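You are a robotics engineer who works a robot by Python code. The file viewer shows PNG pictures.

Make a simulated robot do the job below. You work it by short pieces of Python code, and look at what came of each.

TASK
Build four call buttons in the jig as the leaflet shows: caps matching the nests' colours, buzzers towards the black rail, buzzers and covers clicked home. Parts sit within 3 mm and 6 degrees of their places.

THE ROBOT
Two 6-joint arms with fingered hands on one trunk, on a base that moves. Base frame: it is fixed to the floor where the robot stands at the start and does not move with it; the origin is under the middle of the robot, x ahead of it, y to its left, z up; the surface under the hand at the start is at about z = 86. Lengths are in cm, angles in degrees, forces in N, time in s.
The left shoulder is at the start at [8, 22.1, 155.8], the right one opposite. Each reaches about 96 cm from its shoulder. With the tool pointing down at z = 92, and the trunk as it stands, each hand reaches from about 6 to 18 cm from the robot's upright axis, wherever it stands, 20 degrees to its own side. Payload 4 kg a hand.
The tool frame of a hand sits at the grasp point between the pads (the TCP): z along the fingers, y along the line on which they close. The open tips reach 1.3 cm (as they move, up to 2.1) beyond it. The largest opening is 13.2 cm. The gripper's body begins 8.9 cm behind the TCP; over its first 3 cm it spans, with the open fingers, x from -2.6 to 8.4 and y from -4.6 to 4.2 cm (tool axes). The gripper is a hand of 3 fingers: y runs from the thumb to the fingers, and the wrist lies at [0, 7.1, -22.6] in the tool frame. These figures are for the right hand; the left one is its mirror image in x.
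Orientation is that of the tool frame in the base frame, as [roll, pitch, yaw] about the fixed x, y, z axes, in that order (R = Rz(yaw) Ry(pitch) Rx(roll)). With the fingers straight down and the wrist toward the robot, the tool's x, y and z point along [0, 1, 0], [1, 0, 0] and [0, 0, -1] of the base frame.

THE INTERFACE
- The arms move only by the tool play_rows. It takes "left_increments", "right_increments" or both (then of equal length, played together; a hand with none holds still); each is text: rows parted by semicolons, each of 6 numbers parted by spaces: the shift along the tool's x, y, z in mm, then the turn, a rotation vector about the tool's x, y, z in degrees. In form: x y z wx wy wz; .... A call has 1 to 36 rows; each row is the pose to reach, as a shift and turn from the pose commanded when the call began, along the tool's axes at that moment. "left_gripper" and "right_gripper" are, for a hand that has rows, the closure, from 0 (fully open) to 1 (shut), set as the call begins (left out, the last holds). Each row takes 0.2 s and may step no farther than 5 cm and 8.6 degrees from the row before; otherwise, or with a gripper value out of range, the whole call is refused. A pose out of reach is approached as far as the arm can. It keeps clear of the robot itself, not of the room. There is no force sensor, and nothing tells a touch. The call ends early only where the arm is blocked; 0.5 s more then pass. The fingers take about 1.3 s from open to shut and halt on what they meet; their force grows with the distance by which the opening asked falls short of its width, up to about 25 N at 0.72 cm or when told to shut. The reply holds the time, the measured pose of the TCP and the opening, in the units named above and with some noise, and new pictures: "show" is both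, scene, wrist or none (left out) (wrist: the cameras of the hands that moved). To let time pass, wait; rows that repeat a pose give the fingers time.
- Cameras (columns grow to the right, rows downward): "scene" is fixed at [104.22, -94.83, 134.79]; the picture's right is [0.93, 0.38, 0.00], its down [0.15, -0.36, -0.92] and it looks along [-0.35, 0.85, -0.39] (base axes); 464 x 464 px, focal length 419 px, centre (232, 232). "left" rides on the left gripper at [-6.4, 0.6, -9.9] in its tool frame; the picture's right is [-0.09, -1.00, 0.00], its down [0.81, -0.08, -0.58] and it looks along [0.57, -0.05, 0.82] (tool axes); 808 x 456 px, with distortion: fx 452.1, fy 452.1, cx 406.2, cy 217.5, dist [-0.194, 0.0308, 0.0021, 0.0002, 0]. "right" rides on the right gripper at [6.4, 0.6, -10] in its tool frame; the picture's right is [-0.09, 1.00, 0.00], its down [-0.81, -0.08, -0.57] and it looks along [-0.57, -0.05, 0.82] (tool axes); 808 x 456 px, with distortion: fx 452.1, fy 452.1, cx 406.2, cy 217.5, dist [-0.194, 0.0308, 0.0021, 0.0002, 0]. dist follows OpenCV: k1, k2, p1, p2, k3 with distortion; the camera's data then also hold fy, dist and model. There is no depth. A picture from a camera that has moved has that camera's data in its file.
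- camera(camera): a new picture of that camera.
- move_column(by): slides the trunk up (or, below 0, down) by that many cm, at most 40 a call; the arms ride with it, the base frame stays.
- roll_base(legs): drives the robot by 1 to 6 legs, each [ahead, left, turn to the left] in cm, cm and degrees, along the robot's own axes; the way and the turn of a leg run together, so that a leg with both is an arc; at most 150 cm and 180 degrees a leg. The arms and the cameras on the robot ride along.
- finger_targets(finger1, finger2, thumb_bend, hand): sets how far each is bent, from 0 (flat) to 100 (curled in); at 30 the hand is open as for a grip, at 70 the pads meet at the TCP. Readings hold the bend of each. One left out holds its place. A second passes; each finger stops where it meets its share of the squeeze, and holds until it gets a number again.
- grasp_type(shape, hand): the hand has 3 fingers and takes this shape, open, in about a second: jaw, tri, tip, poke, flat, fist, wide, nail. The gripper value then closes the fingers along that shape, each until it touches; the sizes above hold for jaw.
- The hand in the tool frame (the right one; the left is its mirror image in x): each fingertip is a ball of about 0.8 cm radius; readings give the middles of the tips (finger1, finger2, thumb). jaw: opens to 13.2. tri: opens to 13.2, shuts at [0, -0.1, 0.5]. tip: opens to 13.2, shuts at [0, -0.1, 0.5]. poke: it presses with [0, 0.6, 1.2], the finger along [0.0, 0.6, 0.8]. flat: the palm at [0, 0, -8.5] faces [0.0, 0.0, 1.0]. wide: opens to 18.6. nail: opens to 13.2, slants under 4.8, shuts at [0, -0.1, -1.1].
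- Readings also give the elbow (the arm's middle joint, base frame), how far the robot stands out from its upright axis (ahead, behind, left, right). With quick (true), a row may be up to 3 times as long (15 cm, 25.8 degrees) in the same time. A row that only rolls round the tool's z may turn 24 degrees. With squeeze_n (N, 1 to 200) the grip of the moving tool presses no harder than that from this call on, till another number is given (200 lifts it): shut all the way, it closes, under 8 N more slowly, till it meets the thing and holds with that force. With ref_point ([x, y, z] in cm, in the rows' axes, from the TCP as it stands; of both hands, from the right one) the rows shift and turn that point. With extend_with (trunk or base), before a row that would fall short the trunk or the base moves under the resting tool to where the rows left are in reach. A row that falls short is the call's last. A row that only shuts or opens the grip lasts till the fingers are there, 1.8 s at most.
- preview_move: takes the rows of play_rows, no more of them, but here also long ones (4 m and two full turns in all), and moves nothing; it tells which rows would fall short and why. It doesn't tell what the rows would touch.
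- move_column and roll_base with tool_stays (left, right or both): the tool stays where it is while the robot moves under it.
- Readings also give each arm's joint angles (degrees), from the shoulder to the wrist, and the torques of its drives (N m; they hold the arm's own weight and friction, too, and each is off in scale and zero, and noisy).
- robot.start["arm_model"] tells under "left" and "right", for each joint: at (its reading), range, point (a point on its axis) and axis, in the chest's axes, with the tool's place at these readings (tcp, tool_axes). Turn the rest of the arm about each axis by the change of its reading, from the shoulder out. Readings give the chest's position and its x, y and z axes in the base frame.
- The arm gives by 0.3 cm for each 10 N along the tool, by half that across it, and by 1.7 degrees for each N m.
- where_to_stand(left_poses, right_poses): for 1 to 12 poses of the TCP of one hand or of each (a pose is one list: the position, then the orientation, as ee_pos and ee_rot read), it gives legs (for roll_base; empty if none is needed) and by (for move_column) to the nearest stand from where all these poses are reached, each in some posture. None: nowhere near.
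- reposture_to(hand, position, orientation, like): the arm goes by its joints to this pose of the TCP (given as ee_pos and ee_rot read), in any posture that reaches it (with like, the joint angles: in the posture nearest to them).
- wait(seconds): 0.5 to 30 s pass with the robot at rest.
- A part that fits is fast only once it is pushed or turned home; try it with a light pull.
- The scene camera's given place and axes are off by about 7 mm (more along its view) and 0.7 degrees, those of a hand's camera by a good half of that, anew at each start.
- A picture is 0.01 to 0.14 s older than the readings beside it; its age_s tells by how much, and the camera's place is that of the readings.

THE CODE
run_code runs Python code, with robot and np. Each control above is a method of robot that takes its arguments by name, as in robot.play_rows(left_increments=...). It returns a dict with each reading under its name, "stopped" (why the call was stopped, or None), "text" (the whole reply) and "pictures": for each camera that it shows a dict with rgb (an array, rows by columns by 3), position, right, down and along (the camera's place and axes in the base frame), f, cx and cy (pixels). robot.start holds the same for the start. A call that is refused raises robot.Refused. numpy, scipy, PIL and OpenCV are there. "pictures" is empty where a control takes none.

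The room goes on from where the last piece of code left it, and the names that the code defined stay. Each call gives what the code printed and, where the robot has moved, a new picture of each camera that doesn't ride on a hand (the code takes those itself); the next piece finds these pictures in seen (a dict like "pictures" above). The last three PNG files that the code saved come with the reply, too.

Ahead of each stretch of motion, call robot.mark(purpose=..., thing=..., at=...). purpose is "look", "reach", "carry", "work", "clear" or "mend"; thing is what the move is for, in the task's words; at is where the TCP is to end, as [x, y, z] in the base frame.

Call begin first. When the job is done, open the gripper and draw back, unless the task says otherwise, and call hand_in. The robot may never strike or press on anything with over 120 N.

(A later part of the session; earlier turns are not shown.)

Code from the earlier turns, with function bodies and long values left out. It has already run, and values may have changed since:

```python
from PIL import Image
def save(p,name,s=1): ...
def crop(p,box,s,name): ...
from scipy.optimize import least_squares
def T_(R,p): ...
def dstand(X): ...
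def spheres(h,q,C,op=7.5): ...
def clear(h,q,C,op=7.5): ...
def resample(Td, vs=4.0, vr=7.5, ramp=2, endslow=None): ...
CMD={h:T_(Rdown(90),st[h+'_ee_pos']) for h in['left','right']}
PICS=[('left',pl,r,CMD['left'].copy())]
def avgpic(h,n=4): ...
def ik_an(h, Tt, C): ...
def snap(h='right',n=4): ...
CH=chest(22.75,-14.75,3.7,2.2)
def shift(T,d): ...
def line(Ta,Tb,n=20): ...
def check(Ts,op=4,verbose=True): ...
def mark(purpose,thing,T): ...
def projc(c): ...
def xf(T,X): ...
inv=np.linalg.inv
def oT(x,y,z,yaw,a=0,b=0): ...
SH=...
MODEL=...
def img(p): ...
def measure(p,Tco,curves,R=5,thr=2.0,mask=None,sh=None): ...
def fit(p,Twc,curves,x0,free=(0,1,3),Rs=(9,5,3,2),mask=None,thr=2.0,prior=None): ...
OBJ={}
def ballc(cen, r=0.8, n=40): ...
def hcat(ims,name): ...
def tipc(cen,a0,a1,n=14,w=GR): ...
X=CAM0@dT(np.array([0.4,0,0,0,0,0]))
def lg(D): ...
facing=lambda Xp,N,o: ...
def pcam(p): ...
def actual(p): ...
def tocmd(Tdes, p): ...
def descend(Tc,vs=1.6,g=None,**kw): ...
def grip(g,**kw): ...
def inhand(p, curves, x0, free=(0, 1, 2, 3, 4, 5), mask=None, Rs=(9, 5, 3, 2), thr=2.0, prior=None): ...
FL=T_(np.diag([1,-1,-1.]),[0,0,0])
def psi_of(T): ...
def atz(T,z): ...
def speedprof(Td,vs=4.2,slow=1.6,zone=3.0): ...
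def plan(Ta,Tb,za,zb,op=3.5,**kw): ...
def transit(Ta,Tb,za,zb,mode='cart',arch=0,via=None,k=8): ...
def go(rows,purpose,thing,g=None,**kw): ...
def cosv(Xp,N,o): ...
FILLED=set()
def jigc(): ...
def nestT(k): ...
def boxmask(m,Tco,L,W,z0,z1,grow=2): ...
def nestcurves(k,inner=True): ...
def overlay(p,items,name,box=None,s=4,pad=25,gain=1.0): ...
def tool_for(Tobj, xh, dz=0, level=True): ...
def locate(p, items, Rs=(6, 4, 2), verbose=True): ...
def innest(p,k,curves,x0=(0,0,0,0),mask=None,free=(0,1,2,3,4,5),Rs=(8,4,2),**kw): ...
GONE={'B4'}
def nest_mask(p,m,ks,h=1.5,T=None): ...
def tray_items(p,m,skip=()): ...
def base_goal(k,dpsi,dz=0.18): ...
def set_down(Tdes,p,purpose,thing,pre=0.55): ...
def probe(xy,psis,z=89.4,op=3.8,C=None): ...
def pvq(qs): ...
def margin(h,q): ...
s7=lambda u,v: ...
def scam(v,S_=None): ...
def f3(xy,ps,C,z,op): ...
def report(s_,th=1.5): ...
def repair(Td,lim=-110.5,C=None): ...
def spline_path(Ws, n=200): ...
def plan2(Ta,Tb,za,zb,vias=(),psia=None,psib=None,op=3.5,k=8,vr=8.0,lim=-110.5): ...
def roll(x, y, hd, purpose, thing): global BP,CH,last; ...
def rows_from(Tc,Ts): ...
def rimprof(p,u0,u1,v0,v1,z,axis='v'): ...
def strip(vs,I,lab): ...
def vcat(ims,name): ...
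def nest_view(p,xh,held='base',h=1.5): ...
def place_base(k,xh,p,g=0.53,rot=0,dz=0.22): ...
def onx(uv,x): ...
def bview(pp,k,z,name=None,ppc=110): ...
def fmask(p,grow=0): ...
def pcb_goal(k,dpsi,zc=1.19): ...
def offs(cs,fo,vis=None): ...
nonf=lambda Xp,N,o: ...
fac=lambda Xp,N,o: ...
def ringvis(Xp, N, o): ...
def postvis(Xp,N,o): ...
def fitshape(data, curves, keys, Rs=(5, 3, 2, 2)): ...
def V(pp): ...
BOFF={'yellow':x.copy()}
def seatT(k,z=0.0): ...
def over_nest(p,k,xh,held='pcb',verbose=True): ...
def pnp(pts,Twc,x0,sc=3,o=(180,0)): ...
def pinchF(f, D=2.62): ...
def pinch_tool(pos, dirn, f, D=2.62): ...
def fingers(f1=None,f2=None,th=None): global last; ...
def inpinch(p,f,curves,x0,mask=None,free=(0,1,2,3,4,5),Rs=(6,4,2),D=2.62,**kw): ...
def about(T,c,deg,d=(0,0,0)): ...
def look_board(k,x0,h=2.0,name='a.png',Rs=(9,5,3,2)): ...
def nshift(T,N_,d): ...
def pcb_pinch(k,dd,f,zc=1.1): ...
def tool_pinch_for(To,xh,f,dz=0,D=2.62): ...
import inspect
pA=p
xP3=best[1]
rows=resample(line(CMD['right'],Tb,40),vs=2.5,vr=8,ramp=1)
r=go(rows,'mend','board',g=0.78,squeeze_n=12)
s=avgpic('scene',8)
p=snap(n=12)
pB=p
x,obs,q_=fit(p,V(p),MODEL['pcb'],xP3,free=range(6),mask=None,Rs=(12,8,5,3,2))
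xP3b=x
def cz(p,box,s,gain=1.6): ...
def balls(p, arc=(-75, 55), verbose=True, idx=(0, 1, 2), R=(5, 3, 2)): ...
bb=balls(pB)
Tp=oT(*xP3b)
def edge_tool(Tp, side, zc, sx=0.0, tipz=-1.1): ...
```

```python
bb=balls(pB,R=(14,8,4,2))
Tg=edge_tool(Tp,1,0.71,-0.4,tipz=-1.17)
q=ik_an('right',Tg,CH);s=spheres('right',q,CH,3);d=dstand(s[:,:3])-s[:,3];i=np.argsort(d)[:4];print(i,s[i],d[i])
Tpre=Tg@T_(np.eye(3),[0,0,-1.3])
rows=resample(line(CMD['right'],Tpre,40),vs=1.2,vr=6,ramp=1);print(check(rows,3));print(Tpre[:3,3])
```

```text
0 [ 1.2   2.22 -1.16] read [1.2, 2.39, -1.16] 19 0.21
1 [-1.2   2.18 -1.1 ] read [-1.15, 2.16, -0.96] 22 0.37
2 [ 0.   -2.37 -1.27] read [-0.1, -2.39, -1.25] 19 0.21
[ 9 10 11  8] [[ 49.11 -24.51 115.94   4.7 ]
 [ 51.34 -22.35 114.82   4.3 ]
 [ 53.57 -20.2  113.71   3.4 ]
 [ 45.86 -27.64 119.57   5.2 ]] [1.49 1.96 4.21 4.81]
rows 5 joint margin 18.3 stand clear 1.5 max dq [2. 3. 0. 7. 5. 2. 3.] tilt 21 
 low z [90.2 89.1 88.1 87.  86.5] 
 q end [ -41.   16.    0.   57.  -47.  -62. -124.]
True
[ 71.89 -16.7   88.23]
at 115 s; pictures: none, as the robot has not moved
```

```python
def tipframe(bb):
    # frame through the three ball centres: origin between thumb and fingers, axes near the tool's
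    ex=bb[0]-bb[1];ex[1]=0;ex/=np.linalg.norm(ex);ey=(bb[0]+bb[1])/2-bb[2];ey-=ex*(ey@ex);ey/=np.linalg.norm(ey)
    return T_(np.array([ex,ey,np.cross(ex,ey)]).T,((bb[0]+bb[1])/2+bb[2])/2)
def edge_tool(Tp,side,zc,sx,F):
    R=np.array([[-side,0,0],[0,side,0],[0,0,-1.]]).T
    return Tp@T_(R,[sx,0,zc])@inv(F)
FN=tipframe(bb);print(lg(FN))
Tpre=edge_tool(Tp,1,0.71+1.6,-0.4,FN)
rows=resample(line(CMD['right'],Tpre,40),vs=1.2,vr=6,ramp=1);print(check(rows,3));print(Tpre[:3,3])
r=go(rows,'reach','board',g=0.67)
print(r['right_fingertips'],r['right_bend'],r['right_width'])
p=snap(n=8);pC=p;bb=balls(p,R=(14,8,4,2));m=fmask(p)
x,obs,q_=fit(p,V(p),MODEL['pcb'],xP3b,free=range(6),mask=None,Rs=(12,8,5,3,2));print(x,q_)
overlay(p,[(inv(V(p))@oT(*x),MODEL['pcb'],obs),(inv(X),sum([ballc(c) for c in bb],[]),None)],'a.png',box=(200,80,600,340),s=4,gain=1.3)
```

```text
[ 0.   -0.08 -1.2   1.77  1.48 -0.02]
rows 5 joint margin 18.8 stand clear 1.9 max dq [2. 3. 0. 7. 4. 2. 2.] tilt 19 
 low z [90.2 89.3 88.3 87.4 86.9] 
 q end [ -40.   15.    0.   58.  -44.  -62. -125.]
True
[ 71.77 -16.58  88.47]
t 116.8 stopped None base [23.61, -18.72, 3.4] chest [23.5, -18.79, 158.06]
right [71.65, -16.52, 88.5] [178.1, -18.9, -90.7] w 4.3 q [-40.1, 14.9, 0.0, 59.7, -43.6, -63.2, -125.8] err [-0.12  0.06  0.03] [-0.35 -0.15  0.18]
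[[1.17, 2.89, -1.09], [-1.14, 2.9, -1.03], [0.01, -3.06, -1.19]] [61.0, 61.0, 48.0] 4.3
0 [ 1.2  2.9 -0.9] read [1.17, 2.89, -1.09] 10 0.37
1 [-1.2   3.09 -1.45] read [-1.14, 2.9, -1.03] 10 0.32
2 [ 0.   -3.05 -1.34] read [0.01, -3.06, -1.19] 15 0.29
[ 71.88 -16.59  87.25  89.49  -0.01  20.36] (157, 0.11, 0.97)
at 117 s; pictures: scene, a.png
```

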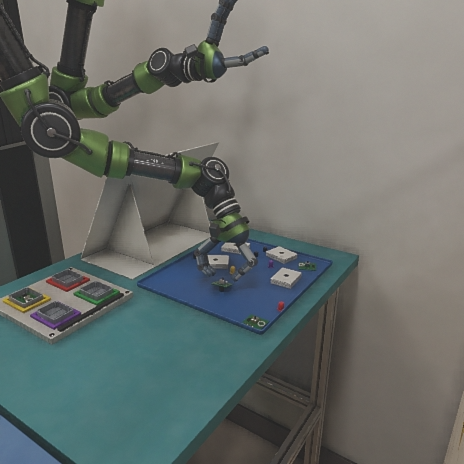

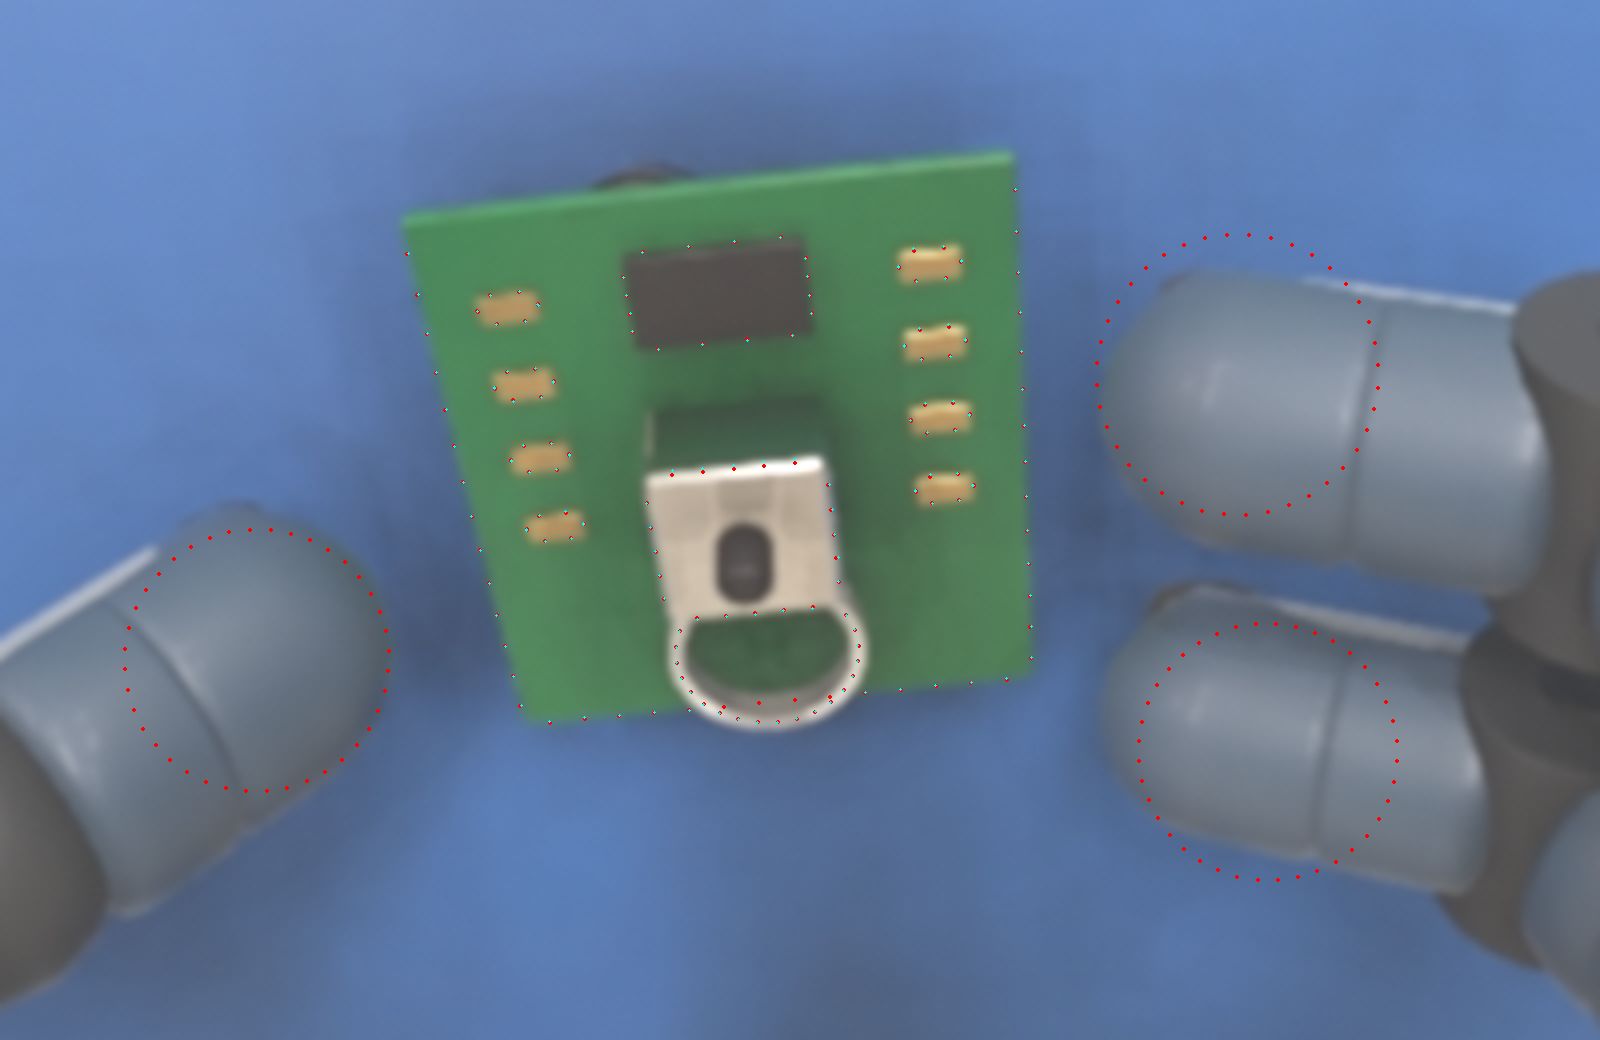

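```python
FN[2,3]=-1.17
Tp=oT(*x);Tg=edge_tool(Tp,1,0.66,-0.4,FN);Tc=tocmd(Tg,p)
rows=line(CMD['right'],Tc,4)[1:];print(check(rows,3))
r=go(rows,'reach','board')
p=snap(n=6);pD=p
x,obs,q_=fit(p,V(p),MODEL['pcb'],x,free=range(6),mask=fmask(p),Rs=(8,5,3,2));print(x,q_)
Rel=inv(oT(*x))@actual(p)@FN;print('tip frame in board',Rel[:3,3],np.degrees(Rel[:3,2]),np.degrees(Rel[:3,1]))
overlay(p,[(inv(V(p))@oT(*x),MODEL['pcb'],obs)],'a.png',box=(200,80,600,340),s=4,gain=1.3)
```

```text
rows 3 joint margin 17.5 stand clear 1.8 max dq [0. 0. 0. 1. 0. 1. 1.] tilt 19 
 low z [86.3 85.8 85.3] 
 q end [ -40.   16.    0.   55.  -45.  -60. -123.]
True
t 117.9 stopped None base [23.61, -18.72, 3.4] chest [23.51, -18.78, 158.06]
right [71.64, -17.06, 86.93] [178.4, -19.0, -90.2] w 4.3 q [-39.8, 15.0, 0.0, 56.9, -44.8, -60.5, -124.0] err [-0.16  0.03  0.06] [-0.12  0.02 -0.19]
[ 71.88 -16.56  87.22  89.56   0.1   20.41] (155, 0.16, 0.97)
tip frame in board [-0.47  0.12  0.75] [ -0.    -0.29 -57.3 ] [-0.2  57.29 -0.29]
at 118 s; pictures: scene, a.png
```

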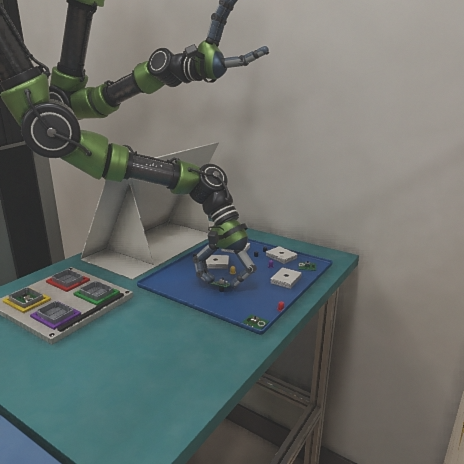

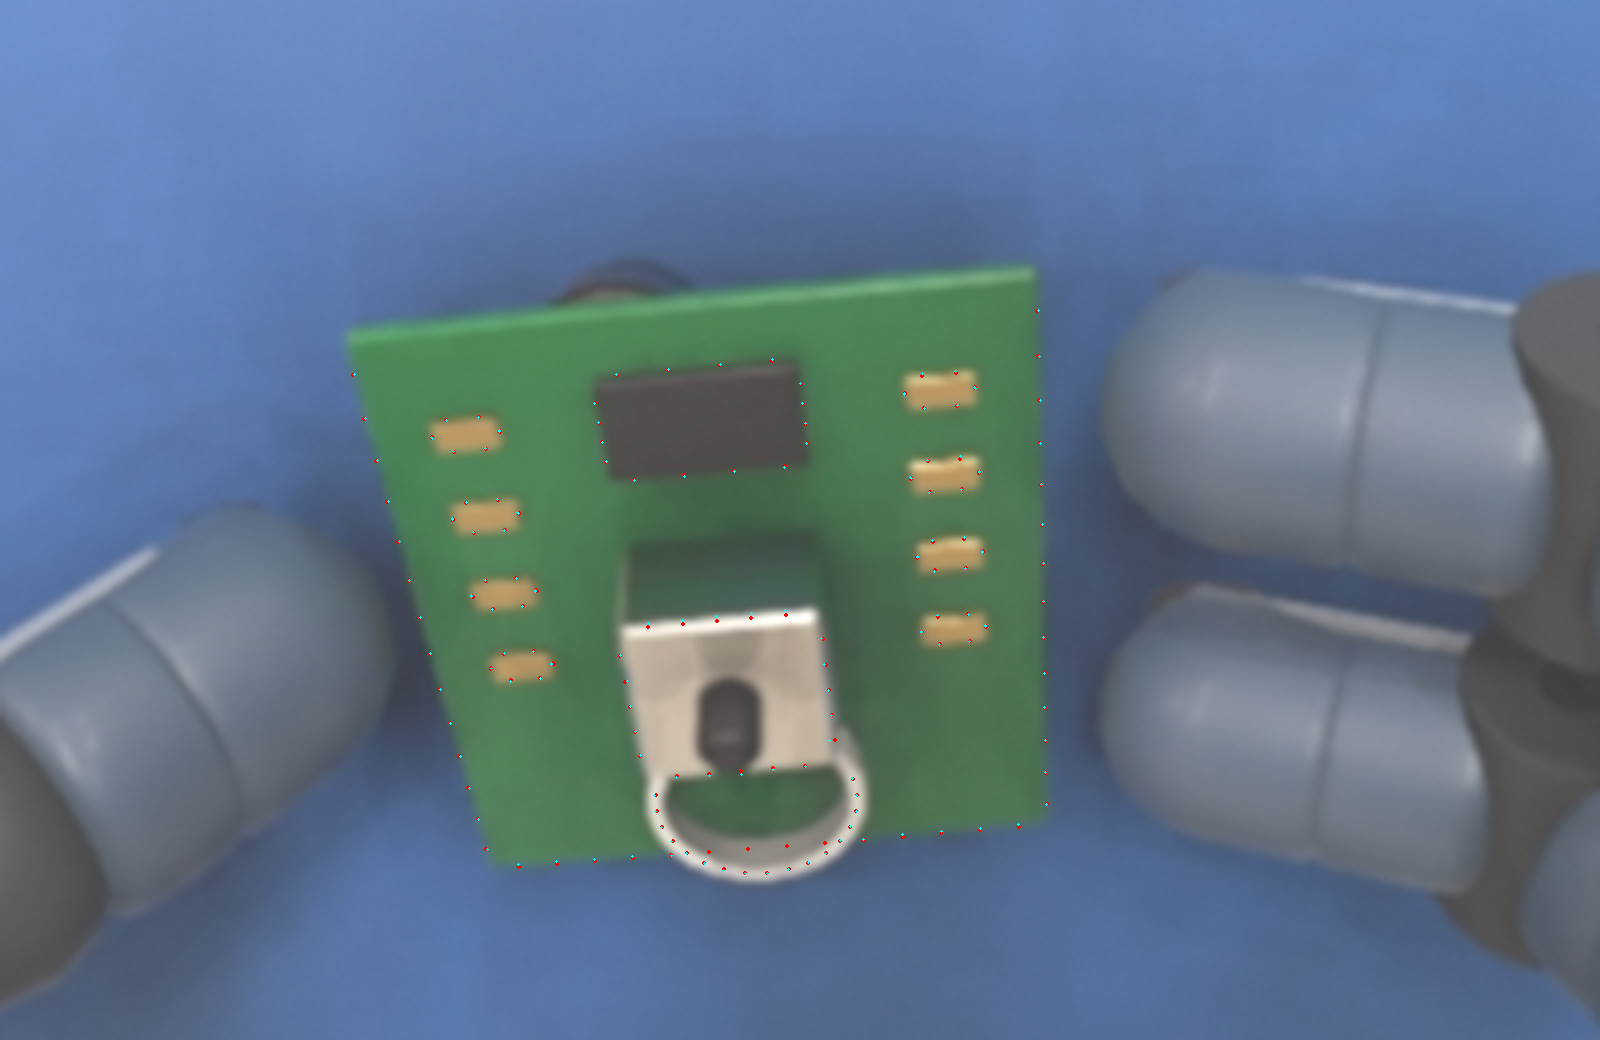

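```python
mark('reach','board',CMD['right'])
r=grip(1.0,squeeze_n=5)
p=snap(n=6);pE=p
xh,item,q_=inhand(p,MODEL['pcb'],list(np.r_[(FL@inv(actual(p))@oT(*x))[:3,3],180,0,0]),mask=fmask(p));print(xh,q_)
x2,obs,q_=fit(p,V(p),MODEL['pcb'],x,free=range(6),mask=fmask(p),Rs=(8,5,3,2));print(x2,q_)
overlay(p,[item],'a.png',box=(200,80,600,340),s=4,gain=1.3)
```

```text
t 119.3 stopped None base [23.61, -18.72, 3.4] chest [23.34, -18.75, 158.06]
right [71.67, -16.9, 87.13] [178.6, -18.9, -90.3] w 3.03 q [-39.8, 14.9, 0.0, 57.0, -44.8, -60.6, -124.0] err [-0.13  0.19  0.26] [ 0.04 -0.08 -0.1 ]
[[1.16, 2.34, -1.05], [-1.16, 2.3, -1.13], [0.03, -2.33, -1.3]] [66.0, 66.0, 48.0]
[ -0.4    0.27   0.29 179.21   0.54   0.33] (131, 0.17, 0.98)
[ 71.89 -16.53  87.34  88.59   1.68  19.23] (131, 0.17, 0.98)
at 119 s; pictures: scene, a.png
```

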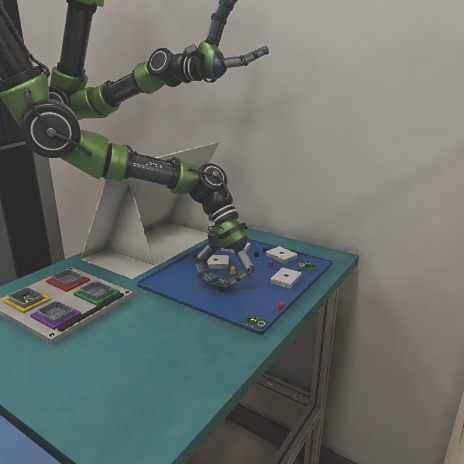

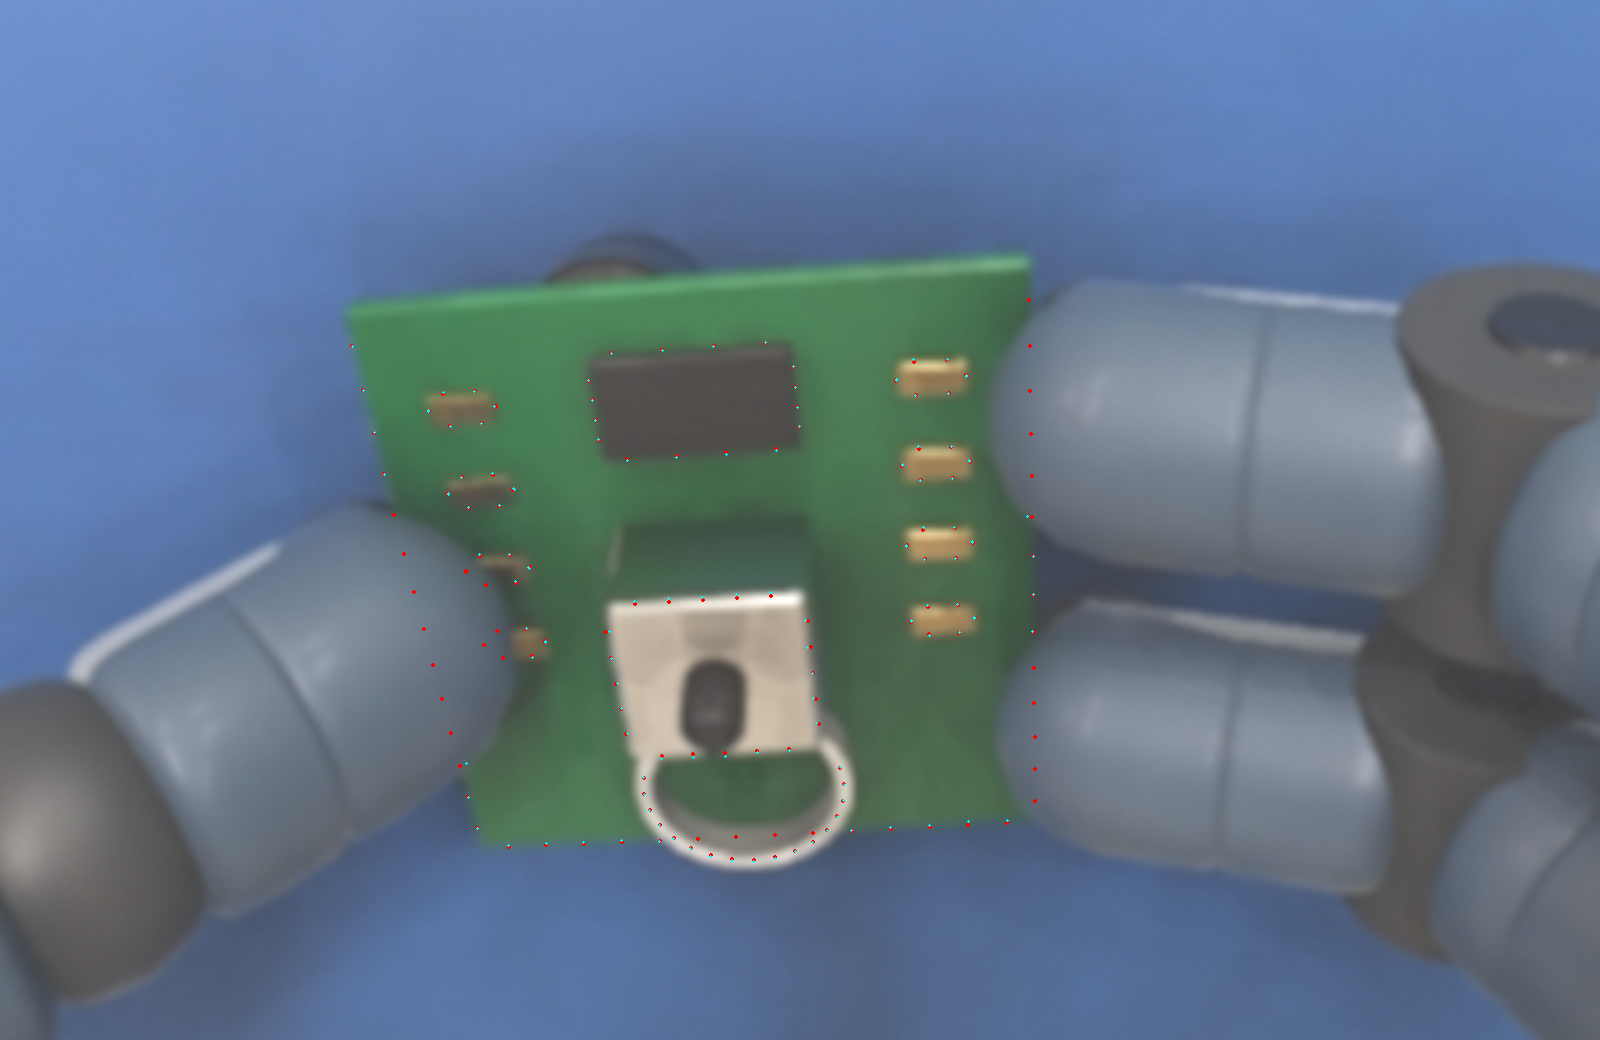

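```python
T0=CMD['right'].copy()
rows=[shift(T0,[0,0,d]) for d in(0.6,1.4,2.2)]
r=go(rows,'carry','board');print(r['right_fingertips'])
p=snap(n=6);pF=p
xh2,item,q_=inhand(p,MODEL['pcb'],list(xh),mask=fmask(p));print(xh2,q_)
overlay(p,[item],'a.png',box=(200,40,600,340),s=3,gain=1.3)
```

```text
t 120.4 stopped None base [23.61, -18.72, 3.4] chest [23.39, -18.76, 158.06]
right [71.61, -17.2, 89.05] [178.4, -18.8, -90.2] w 3.05 q [-39.7, 13.4, 0.0, 62.8, -43.2, -63.6, -127.4] err [-0.19 -0.11 -0.02] [-0.12 -0.18 -0.2 ]
[[1.16, 2.34, -1.05], [-1.15, 2.22, -1.13], [0.03, -2.33, -1.3]]
[ -0.4    0.31   0.3  179.33   0.61  -0.41] (129, 0.18, 0.98)
at 120 s; pictures: scene, a.png
```

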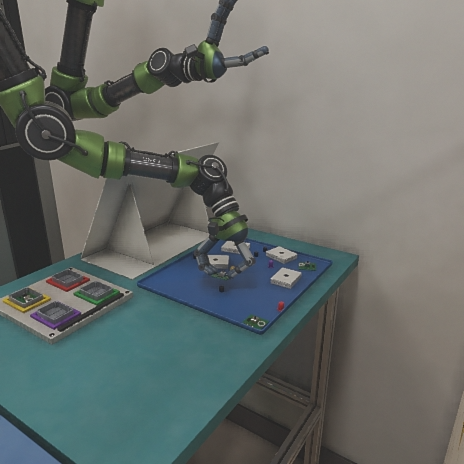

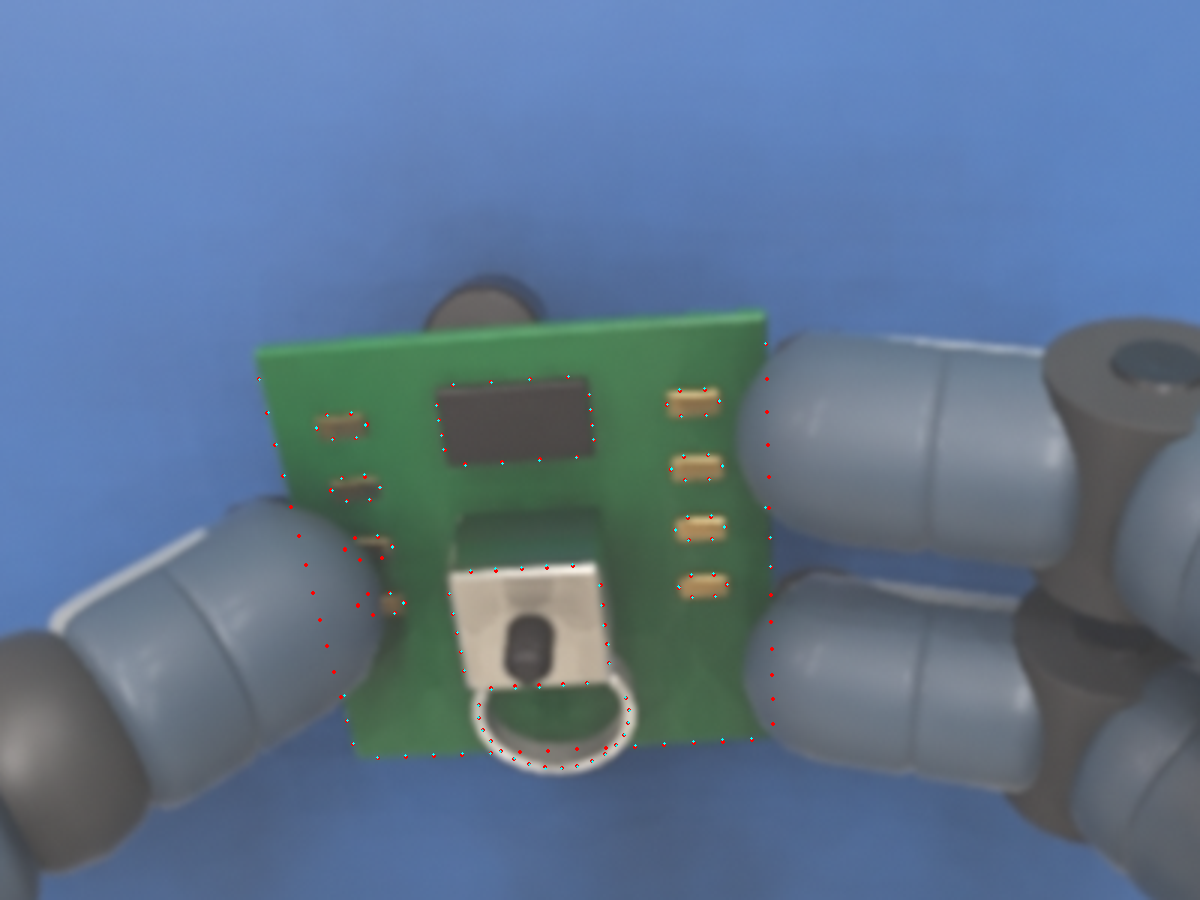

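```python
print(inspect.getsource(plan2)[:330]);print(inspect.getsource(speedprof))
GONE.add('P3');xh=xh2
N_=nestT('purple')@oT(*BOFF['purple'][:2],0,0)
Tb=tool_for(N_@oT(0,0.0,1.42+0.75,0),xh,level=False);print(Tb[:3,3],psi_of(Tb))
rows,ok=plan2(CMD['right'],Tb,89.8,90.3,vias=[(60,-31,90.6,125)],psia=180,psib=78,op=2.5);print(ok)
for T in rows:print(T[:3,3],round(psi_of(T)),np.degrees(T[:2,2]).round())
```

```text
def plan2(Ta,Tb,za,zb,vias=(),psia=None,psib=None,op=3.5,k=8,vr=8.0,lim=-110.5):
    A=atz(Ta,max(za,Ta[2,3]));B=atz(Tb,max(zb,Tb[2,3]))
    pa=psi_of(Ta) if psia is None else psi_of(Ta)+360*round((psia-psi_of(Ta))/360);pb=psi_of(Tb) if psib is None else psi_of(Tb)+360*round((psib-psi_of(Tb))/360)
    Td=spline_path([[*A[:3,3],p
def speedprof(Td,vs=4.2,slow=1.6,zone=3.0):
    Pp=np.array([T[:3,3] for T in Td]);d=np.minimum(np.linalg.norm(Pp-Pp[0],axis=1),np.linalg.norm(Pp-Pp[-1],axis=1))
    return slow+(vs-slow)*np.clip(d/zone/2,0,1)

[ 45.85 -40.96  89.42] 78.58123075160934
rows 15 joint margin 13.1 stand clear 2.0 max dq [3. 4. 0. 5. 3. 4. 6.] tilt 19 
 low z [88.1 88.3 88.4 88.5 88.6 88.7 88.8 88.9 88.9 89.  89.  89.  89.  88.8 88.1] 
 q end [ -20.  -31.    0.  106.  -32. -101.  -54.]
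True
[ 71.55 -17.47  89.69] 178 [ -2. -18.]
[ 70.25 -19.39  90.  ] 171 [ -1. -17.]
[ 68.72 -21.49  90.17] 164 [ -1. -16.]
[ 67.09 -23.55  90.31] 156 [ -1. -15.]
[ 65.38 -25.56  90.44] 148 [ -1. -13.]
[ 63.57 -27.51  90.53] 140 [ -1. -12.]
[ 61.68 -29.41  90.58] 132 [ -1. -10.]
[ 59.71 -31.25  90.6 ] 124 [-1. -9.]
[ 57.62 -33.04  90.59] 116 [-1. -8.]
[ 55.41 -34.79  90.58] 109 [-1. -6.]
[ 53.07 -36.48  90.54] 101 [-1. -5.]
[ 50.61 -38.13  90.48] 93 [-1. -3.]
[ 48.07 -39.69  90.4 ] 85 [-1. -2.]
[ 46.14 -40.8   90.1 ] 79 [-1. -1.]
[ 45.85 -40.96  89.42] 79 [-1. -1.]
at 120 s; pictures: none, as the robot has not moved
```

```python
r=go(rows,'carry','board');print(r['right_fingertips'])
def look_held(k,xh,curves,name='a.png',hm=1.5):
    p=snap(n=6);m=fmask(p)
    xh2,item,q_=inhand(p,curves,list(xh),mask=m);print('in hand',xh2,q_)
    m2=boxmask(m.copy(),item[0],SH['pL'],SH['pW'],0,1.0)
    its=locate(p,[(oT(*OBJ['jig']),jigc(),nest_mask(p,m2.copy(),FILLED,hm))])
    Tn=inv(nestT(k))@actual(p)@FL@oT(*xh2);print('held part in nest',Tn[:3,3],'yaw %.2f'%np.degrees(np.arctan2(Tn[1,0],Tn[0,0])),'tilt',np.degrees(Tn[:2,2]))
    xs,it2,q2=innest(p,k,MODEL['base2'],x0=(0,0,0.07,0),mask=m2,free=(0,1,3),Rs=(5,3,2));print('shell',xs,q2)
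    overlay(p,[item,it2]+its,name,box=(150,0,660,340),s=3,gain=1.3);return p,xh2,xs
pG,xh3,xs=look_held('purple',xh,MODEL['pcb'])
```

```text
t 124.7 stopped None base [23.61, -18.72, 3.4] chest [23.41, -18.93, 158.0]
right [46.05, -40.82, 89.59] [-179.4, -0.7, 168.7] w 0.0 q [-20.4, -30.7, 0.0, 107.0, -32.4, -101.2, -54.2] err [0.2  0.14 0.17] [-0.    0.28 -0.13]
[[1.22, 0.51, -1.1], [-1.21, 0.34, -1.14], [-0.03, -0.52, -1.22]]
in hand [ -0.4    0.31   0.3  179.33   0.61  -0.41] (0, nan, nan)
located [ 46.06 -40.78  89.66] psi 78.69 tilt [-0.79 -0.48] vs meas [-0.03  0.1   0.01  0.01  0.   -0.02] vs cmd [0.22 0.18 0.24] 47 med 0.08
held part in nest [0.27 0.19 2.41] yaw 0.10 tilt [0.26 0.02]
shell [ 0.09 -0.04  0.07  0.1   0.    0.  ] (39, 0.28, 0.9)
at 125 s; pictures: scene, a.png
```

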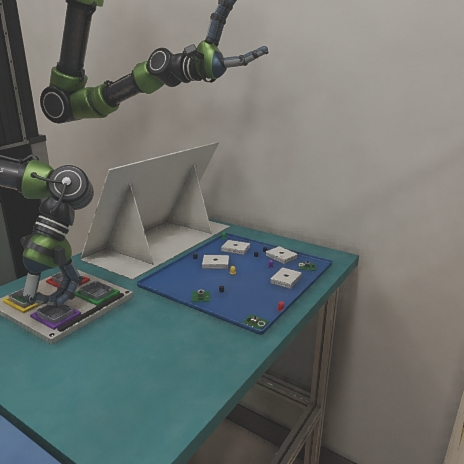

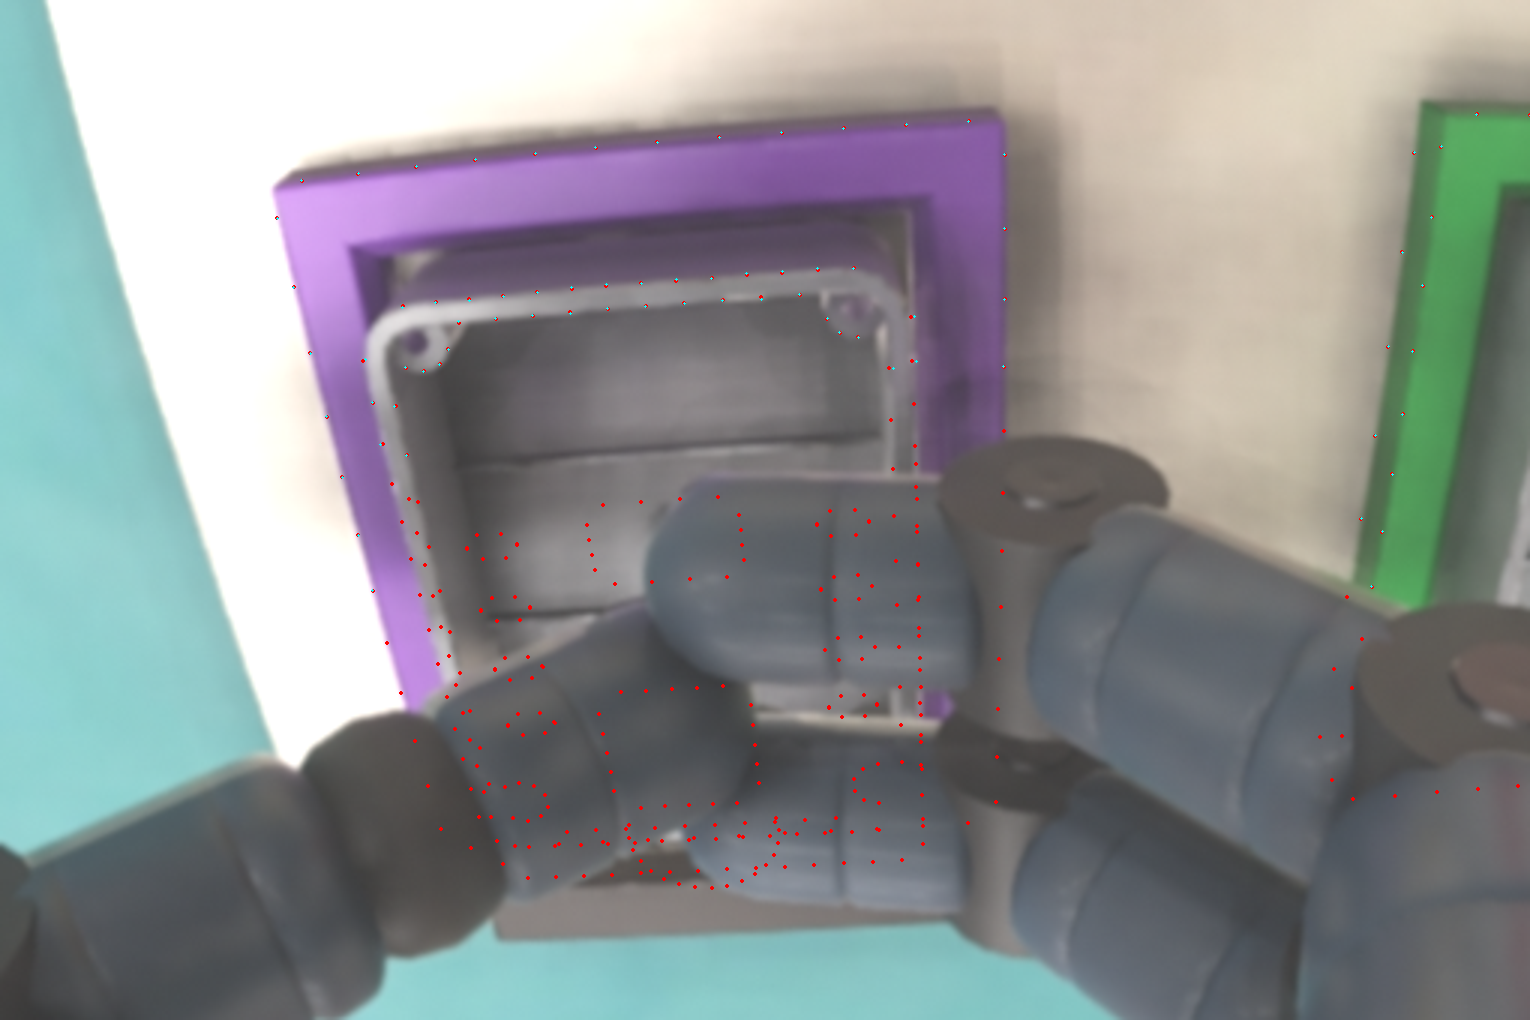

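```python
GONE.discard('P3')
for i,(h,p_,r_,c_) in enumerate(PICS):
    if h=='right' and r_['time_s']>60:print(i,r_['time_s'],r_['right_width'],r_['right_shape'],np.round(c_[:3,3],2),round(psi_of(c_)),r_['right_fingertips'],r_['right_bend'])
s=avgpic('scene',10);crop(s,(170,265,290,335),10,'s.png');sP3=s
```

```text
22 61.2 5.53 jaw [ 76.6  -24.6   88.09] 90 [[1.2, 3.41, 0.47], [-1.17, 3.52, 0.55], [-0.02, -3.65, 0.39]] [53.0, 54.0, 53.0]
23 62.0 4.46 jaw [ 76.6  -24.62  87.63] 90 [[1.21, 2.65, 0.42], [-1.19, 2.68, 0.47], [-0.04, -3.44, 0.38]] [59.0, 59.0, 54.0]
24 63.2 4.19 jaw [ 76.4  -23.12  88.28] 90 [[1.26, 2.38, 0.57], [-1.19, 2.39, 0.52], [-0.04, -3.44, 0.38]] [60.0, 61.0, 55.0]
25 64.9 5.42 jaw [ 76.1  -23.34  87.88] 90 [[1.21, 3.43, 0.54], [-1.15, 3.42, 0.45], [0.02, -3.56, 0.4]] [54.0, 54.0, 53.0]
26 66.1 4.22 jaw [ 76.1  -23.34  87.88] 90 [[1.21, 2.84, 0.52], [-1.23, 2.87, 0.44], [0.08, -2.95, 0.33]] [58.0, 58.0, 57.0]
27 70.4 4.26 jaw [ 36.74 -39.24  89.86] 78 [[1.18, 2.81, 0.5], [-1.15, 2.83, 0.51], [0.08, -2.95, 0.33]] [58.0, 58.0, 57.0]
28 71.3 4.26 jaw [ 36.63 -39.25  89.09] 78 [[1.18, 2.81, 0.5], [-1.15, 2.83, 0.51], [0.08, -2.95, 0.33]] [58.0, 58.0, 57.0]
29 72.7 6.24 jaw [ 36.63 -39.25  89.09] 78 [[1.19, 3.98, 0.44], [-1.19, 4.08, 0.48], [0.02, -4.01, 0.33]] [51.0, 51.0, 51.0]
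30 77.2 12.9 tip [ 68.85 -24.06  93.8 ] 169 [[1.26, 7.17, 0.6], [-1.18, 7.14, 0.56], [0.1, -7.28, 0.36]] [32.0, 32.0, 31.0]
31 79.8 2.14 tip [ 68.79 -23.92  90.57] 169 [[1.17, 2.02, 0.55], [-1.29, 1.84, 0.55], [0.03, -1.98, 0.46]] [63.0, 63.0, 63.0]
32 81.1 2.15 tip [ 68.98 -23.9   88.2 ] 168 [[1.17, 2.02, 0.55], [-1.29, 1.84, 0.55], [0.03, -1.98, 0.46]] [63.0, 63.0, 63.0]
33 82.3 0.32 tip [ 68.98 -23.9   88.2 ] 168 [[1.18, 0.79, 0.52], [-1.26, 1.12, 0.55], [-0.05, -1.23, 0.4]] [70.0, 68.0, 68.0]
34 83.8 0.41 tip [ 68.98 -23.78  91.6 ] 168 [[1.18, 0.79, 0.52], [-1.26, 1.12, 0.55], [-0.05, -1.09, 0.36]] [70.0, 68.0, 68.0]
35 87.8 0.0 tip [ 36.1  -39.41  91.09] 84 [[1.15, 0.48, 0.51], [-1.17, 0.54, 0.32], [-0.05, -0.74, 0.29]] [71.0, 71.0, 72.0]
36 90.3 1.83 fingers [ 35.5  -39.26  91.71] 95 [[1.21, 1.26, 0.54], [-1.21, 1.03, 0.4], [-0.01, -1.86, 0.42]] [67.0, 69.0, 64.0]
37 92.4 3.89 fingers [ 35.73 -39.17  90.22] 96 [[1.21, 3.35, 0.75], [-1.25, 1.73, 0.56], [-0.01, -1.85, 0.39]] [54.0, 64.0, 64.0]
38 93.2 4.2 fingers [ 35.84 -39.22  90.  ] 96 [[1.24, 3.9, 0.61], [-1.19, 1.69, 0.5], [-0.03, -1.68, 0.37]] [51.0, 65.0, 66.0]
39 95.5 4.01 fingers [ 35.84 -39.22  90.33] 96 [[1.31, 4.89, 0.5], [-1.17, 0.95, 0.34], [0.01, -0.52, 0.2]] [45.0, 69.0, 74.0]
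40 96.9 3.88 fingers [ 35.64 -40.1   90.15] 102 [[1.31, 4.89, 0.5], [-1.18, 0.85, 0.27], [0.02, -0.27, 0.17]] [45.0, 71.0, 75.0]
41 98.6 3.85 fingers [ 36.12 -40.71  89.68] 102 [[1.31, 4.89, 0.5], [-1.18, 0.85, 0.27], [0.02, -0.32, 0.16]] [45.0, 71.0, 73.0]
42 104.7 2.74 fingers [77.84 -7.86 90.17] 156 [[1.13, 2.37, 0.6], [-1.22, 3.33, 0.67], [0.03, -1.74, 0.44]] [60.0, 54.0, 65.0]
43 106.3 1.94 fingers [78.01 -7.46 87.87] 156 [[1.18, 1.66, 0.5], [-1.16, 4.92, 0.53], [0.03, -1.74, 0.44]] [65.0, 45.0, 65.0]
44 107.5 1.01 fingers [78.01 -7.46 87.87] 156 [[1.2, 0.98, 0.53], [-1.16, 4.92, 0.53], [0.08, -1.31, 0.34]] [69.0, 45.0, 67.0]
45 108.9 1.29 fingers [78.01 -7.46 90.17] 156 [[1.19, 1.13, 0.56], [-1.16, 4.92, 0.53], [-0.03, -1.5, 0.48]] [68.0, 45.0, 66.0]
46 111.2 1.14 fingers [ 66.01 -26.46  90.6 ] 111 [[1.15, 1.21, 0.55], [-1.16, 4.92, 0.53], [-0.08, -1.31, 0.34]] [68.0, 45.0, 68.0]
47 111.2 1.14 fingers [ 66.01 -26.46  90.6 ] 111 [[1.15, 1.21, 0.55], [-1.16, 4.92, 0.53], [-0.08, -1.31, 0.34]] [68.0, 45.0, 68.0]
48 112.1 12.97 nail [ 66.01 -26.46  90.6 ] 111 [[1.19, 7.19, 0.59], [-1.27, 7.2, 0.58], [0.05, -7.29, 0.47]] [31.0, 32.0, 31.0]
49 115.2 2.92 nail [ 71.8 -16.3  92. ] -179 [[1.2, 2.39, -1.16], [-1.15, 2.16, -0.96], [-0.1, -2.39, -1.25]] [66.0, 66.0, 48.0]
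50 115.2 2.92 nail [ 71.8 -16.3  92. ] -179 [[1.2, 2.39, -1.16], [-1.15, 2.16, -0.96], [-0.1, -2.39, -1.25]] [66.0, 66.0, 48.0]
51 116.8 4.3 nail [ 71.77 -16.58  88.47] 179 [[1.17, 2.89, -1.09], [-1.14, 2.9, -1.03], [0.01, -3.06, -1.19]] [61.0, 61.0, 48.0]
52 117.9 4.3 nail [ 71.8  -17.09  86.87] 179 [[1.17, 2.89, -1.09], [-1.14, 2.9, -1.03], [0.01, -3.06, -1.19]] [61.0, 61.0, 48.0]
53 119.3 3.03 nail [ 71.8  -17.09  86.87] 179 [[1.16, 2.34, -1.05], [-1.16, 2.3, -1.13], [0.03, -2.33, -1.3]] [66.0, 66.0, 48.0]
54 120.4 3.05 nail [ 71.8  -17.09  89.07] 179 [[1.16, 2.34, -1.05], [-1.15, 2.22, -1.13], [0.03, -2.33, -1.3]] [66.0, 66.0, 48.0]
55 124.7 0.0 nail [ 45.85 -40.96  89.42] 79 [[1.22, 0.51, -1.1], [-1.21, 0.34, -1.14], [-0.03, -0.52, -1.22]] [76.0, 76.0, 61.0]
at 125 s; pictures: s.png
```

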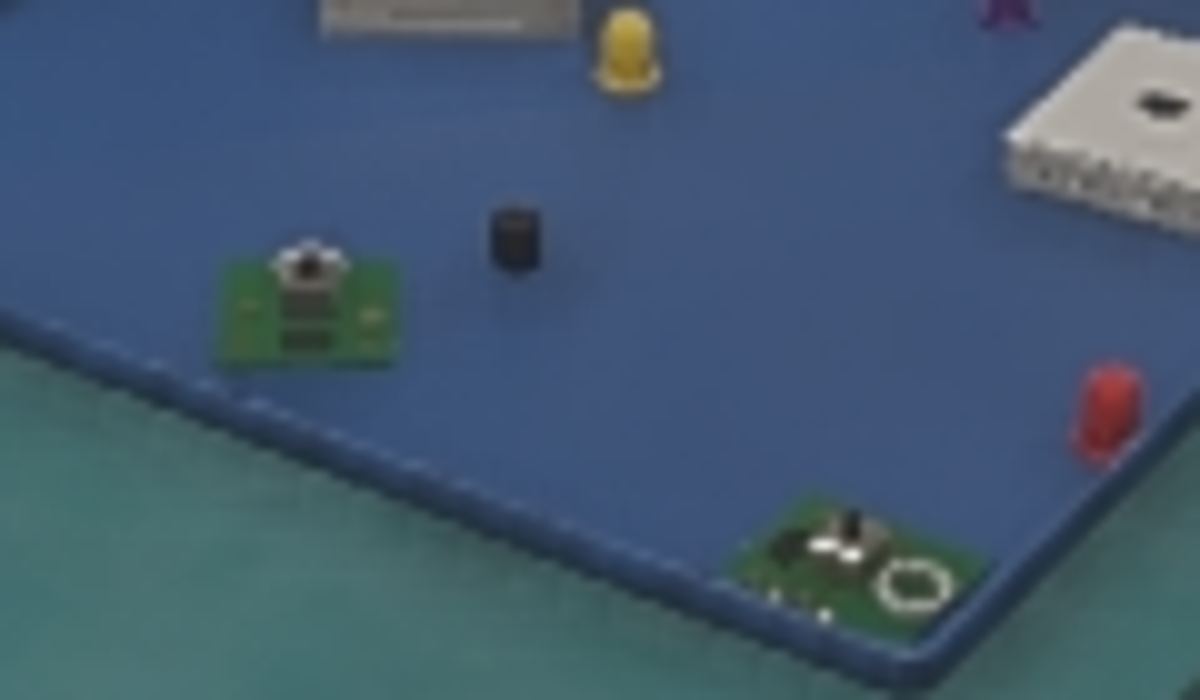

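```python
ims=[]
for i in(32,33,34,35):
    p_=PICS[i][1];m=fmask(p_);best=None
    for z in(-1.6,-1.9,-2.3):
        for yaw in(180,172,188):
            x,item,q_=inhand(p_,MODEL['pcb'],[0,0,z,yaw,0,0],mask=m)
            sc=q_[0]*q_[2] if q_[0] else 0
            if best is None or sc>best[0]:best=(sc,x,item,q_)
    print(i,best[1],best[3]);ims.append(overlay(p_,[best[2]],None,box=(270,60,500,270),s=4,gain=1.3))
hcat(ims[:2],'a.png');hcat(ims[2:],'b.png')
```

```text
32 [ -0.14  -0.    -1.72 180.32  -0.    -0.25] (105, 0.1, 0.99)
33 [ -0.14  -0.04  -1.7  174.64  -0.22  -0.32] (54, 0.11, 0.98)
34 [ -0.14  -0.03  -1.69 173.78  -2.1   -0.87] (52, 0.12, 1.0)
35 [ -0.04  -0.25  -2.24 163.6    4.75  -1.51] (53, 0.22, 1.0)
at 125 s; pictures: a.png, b.png
```

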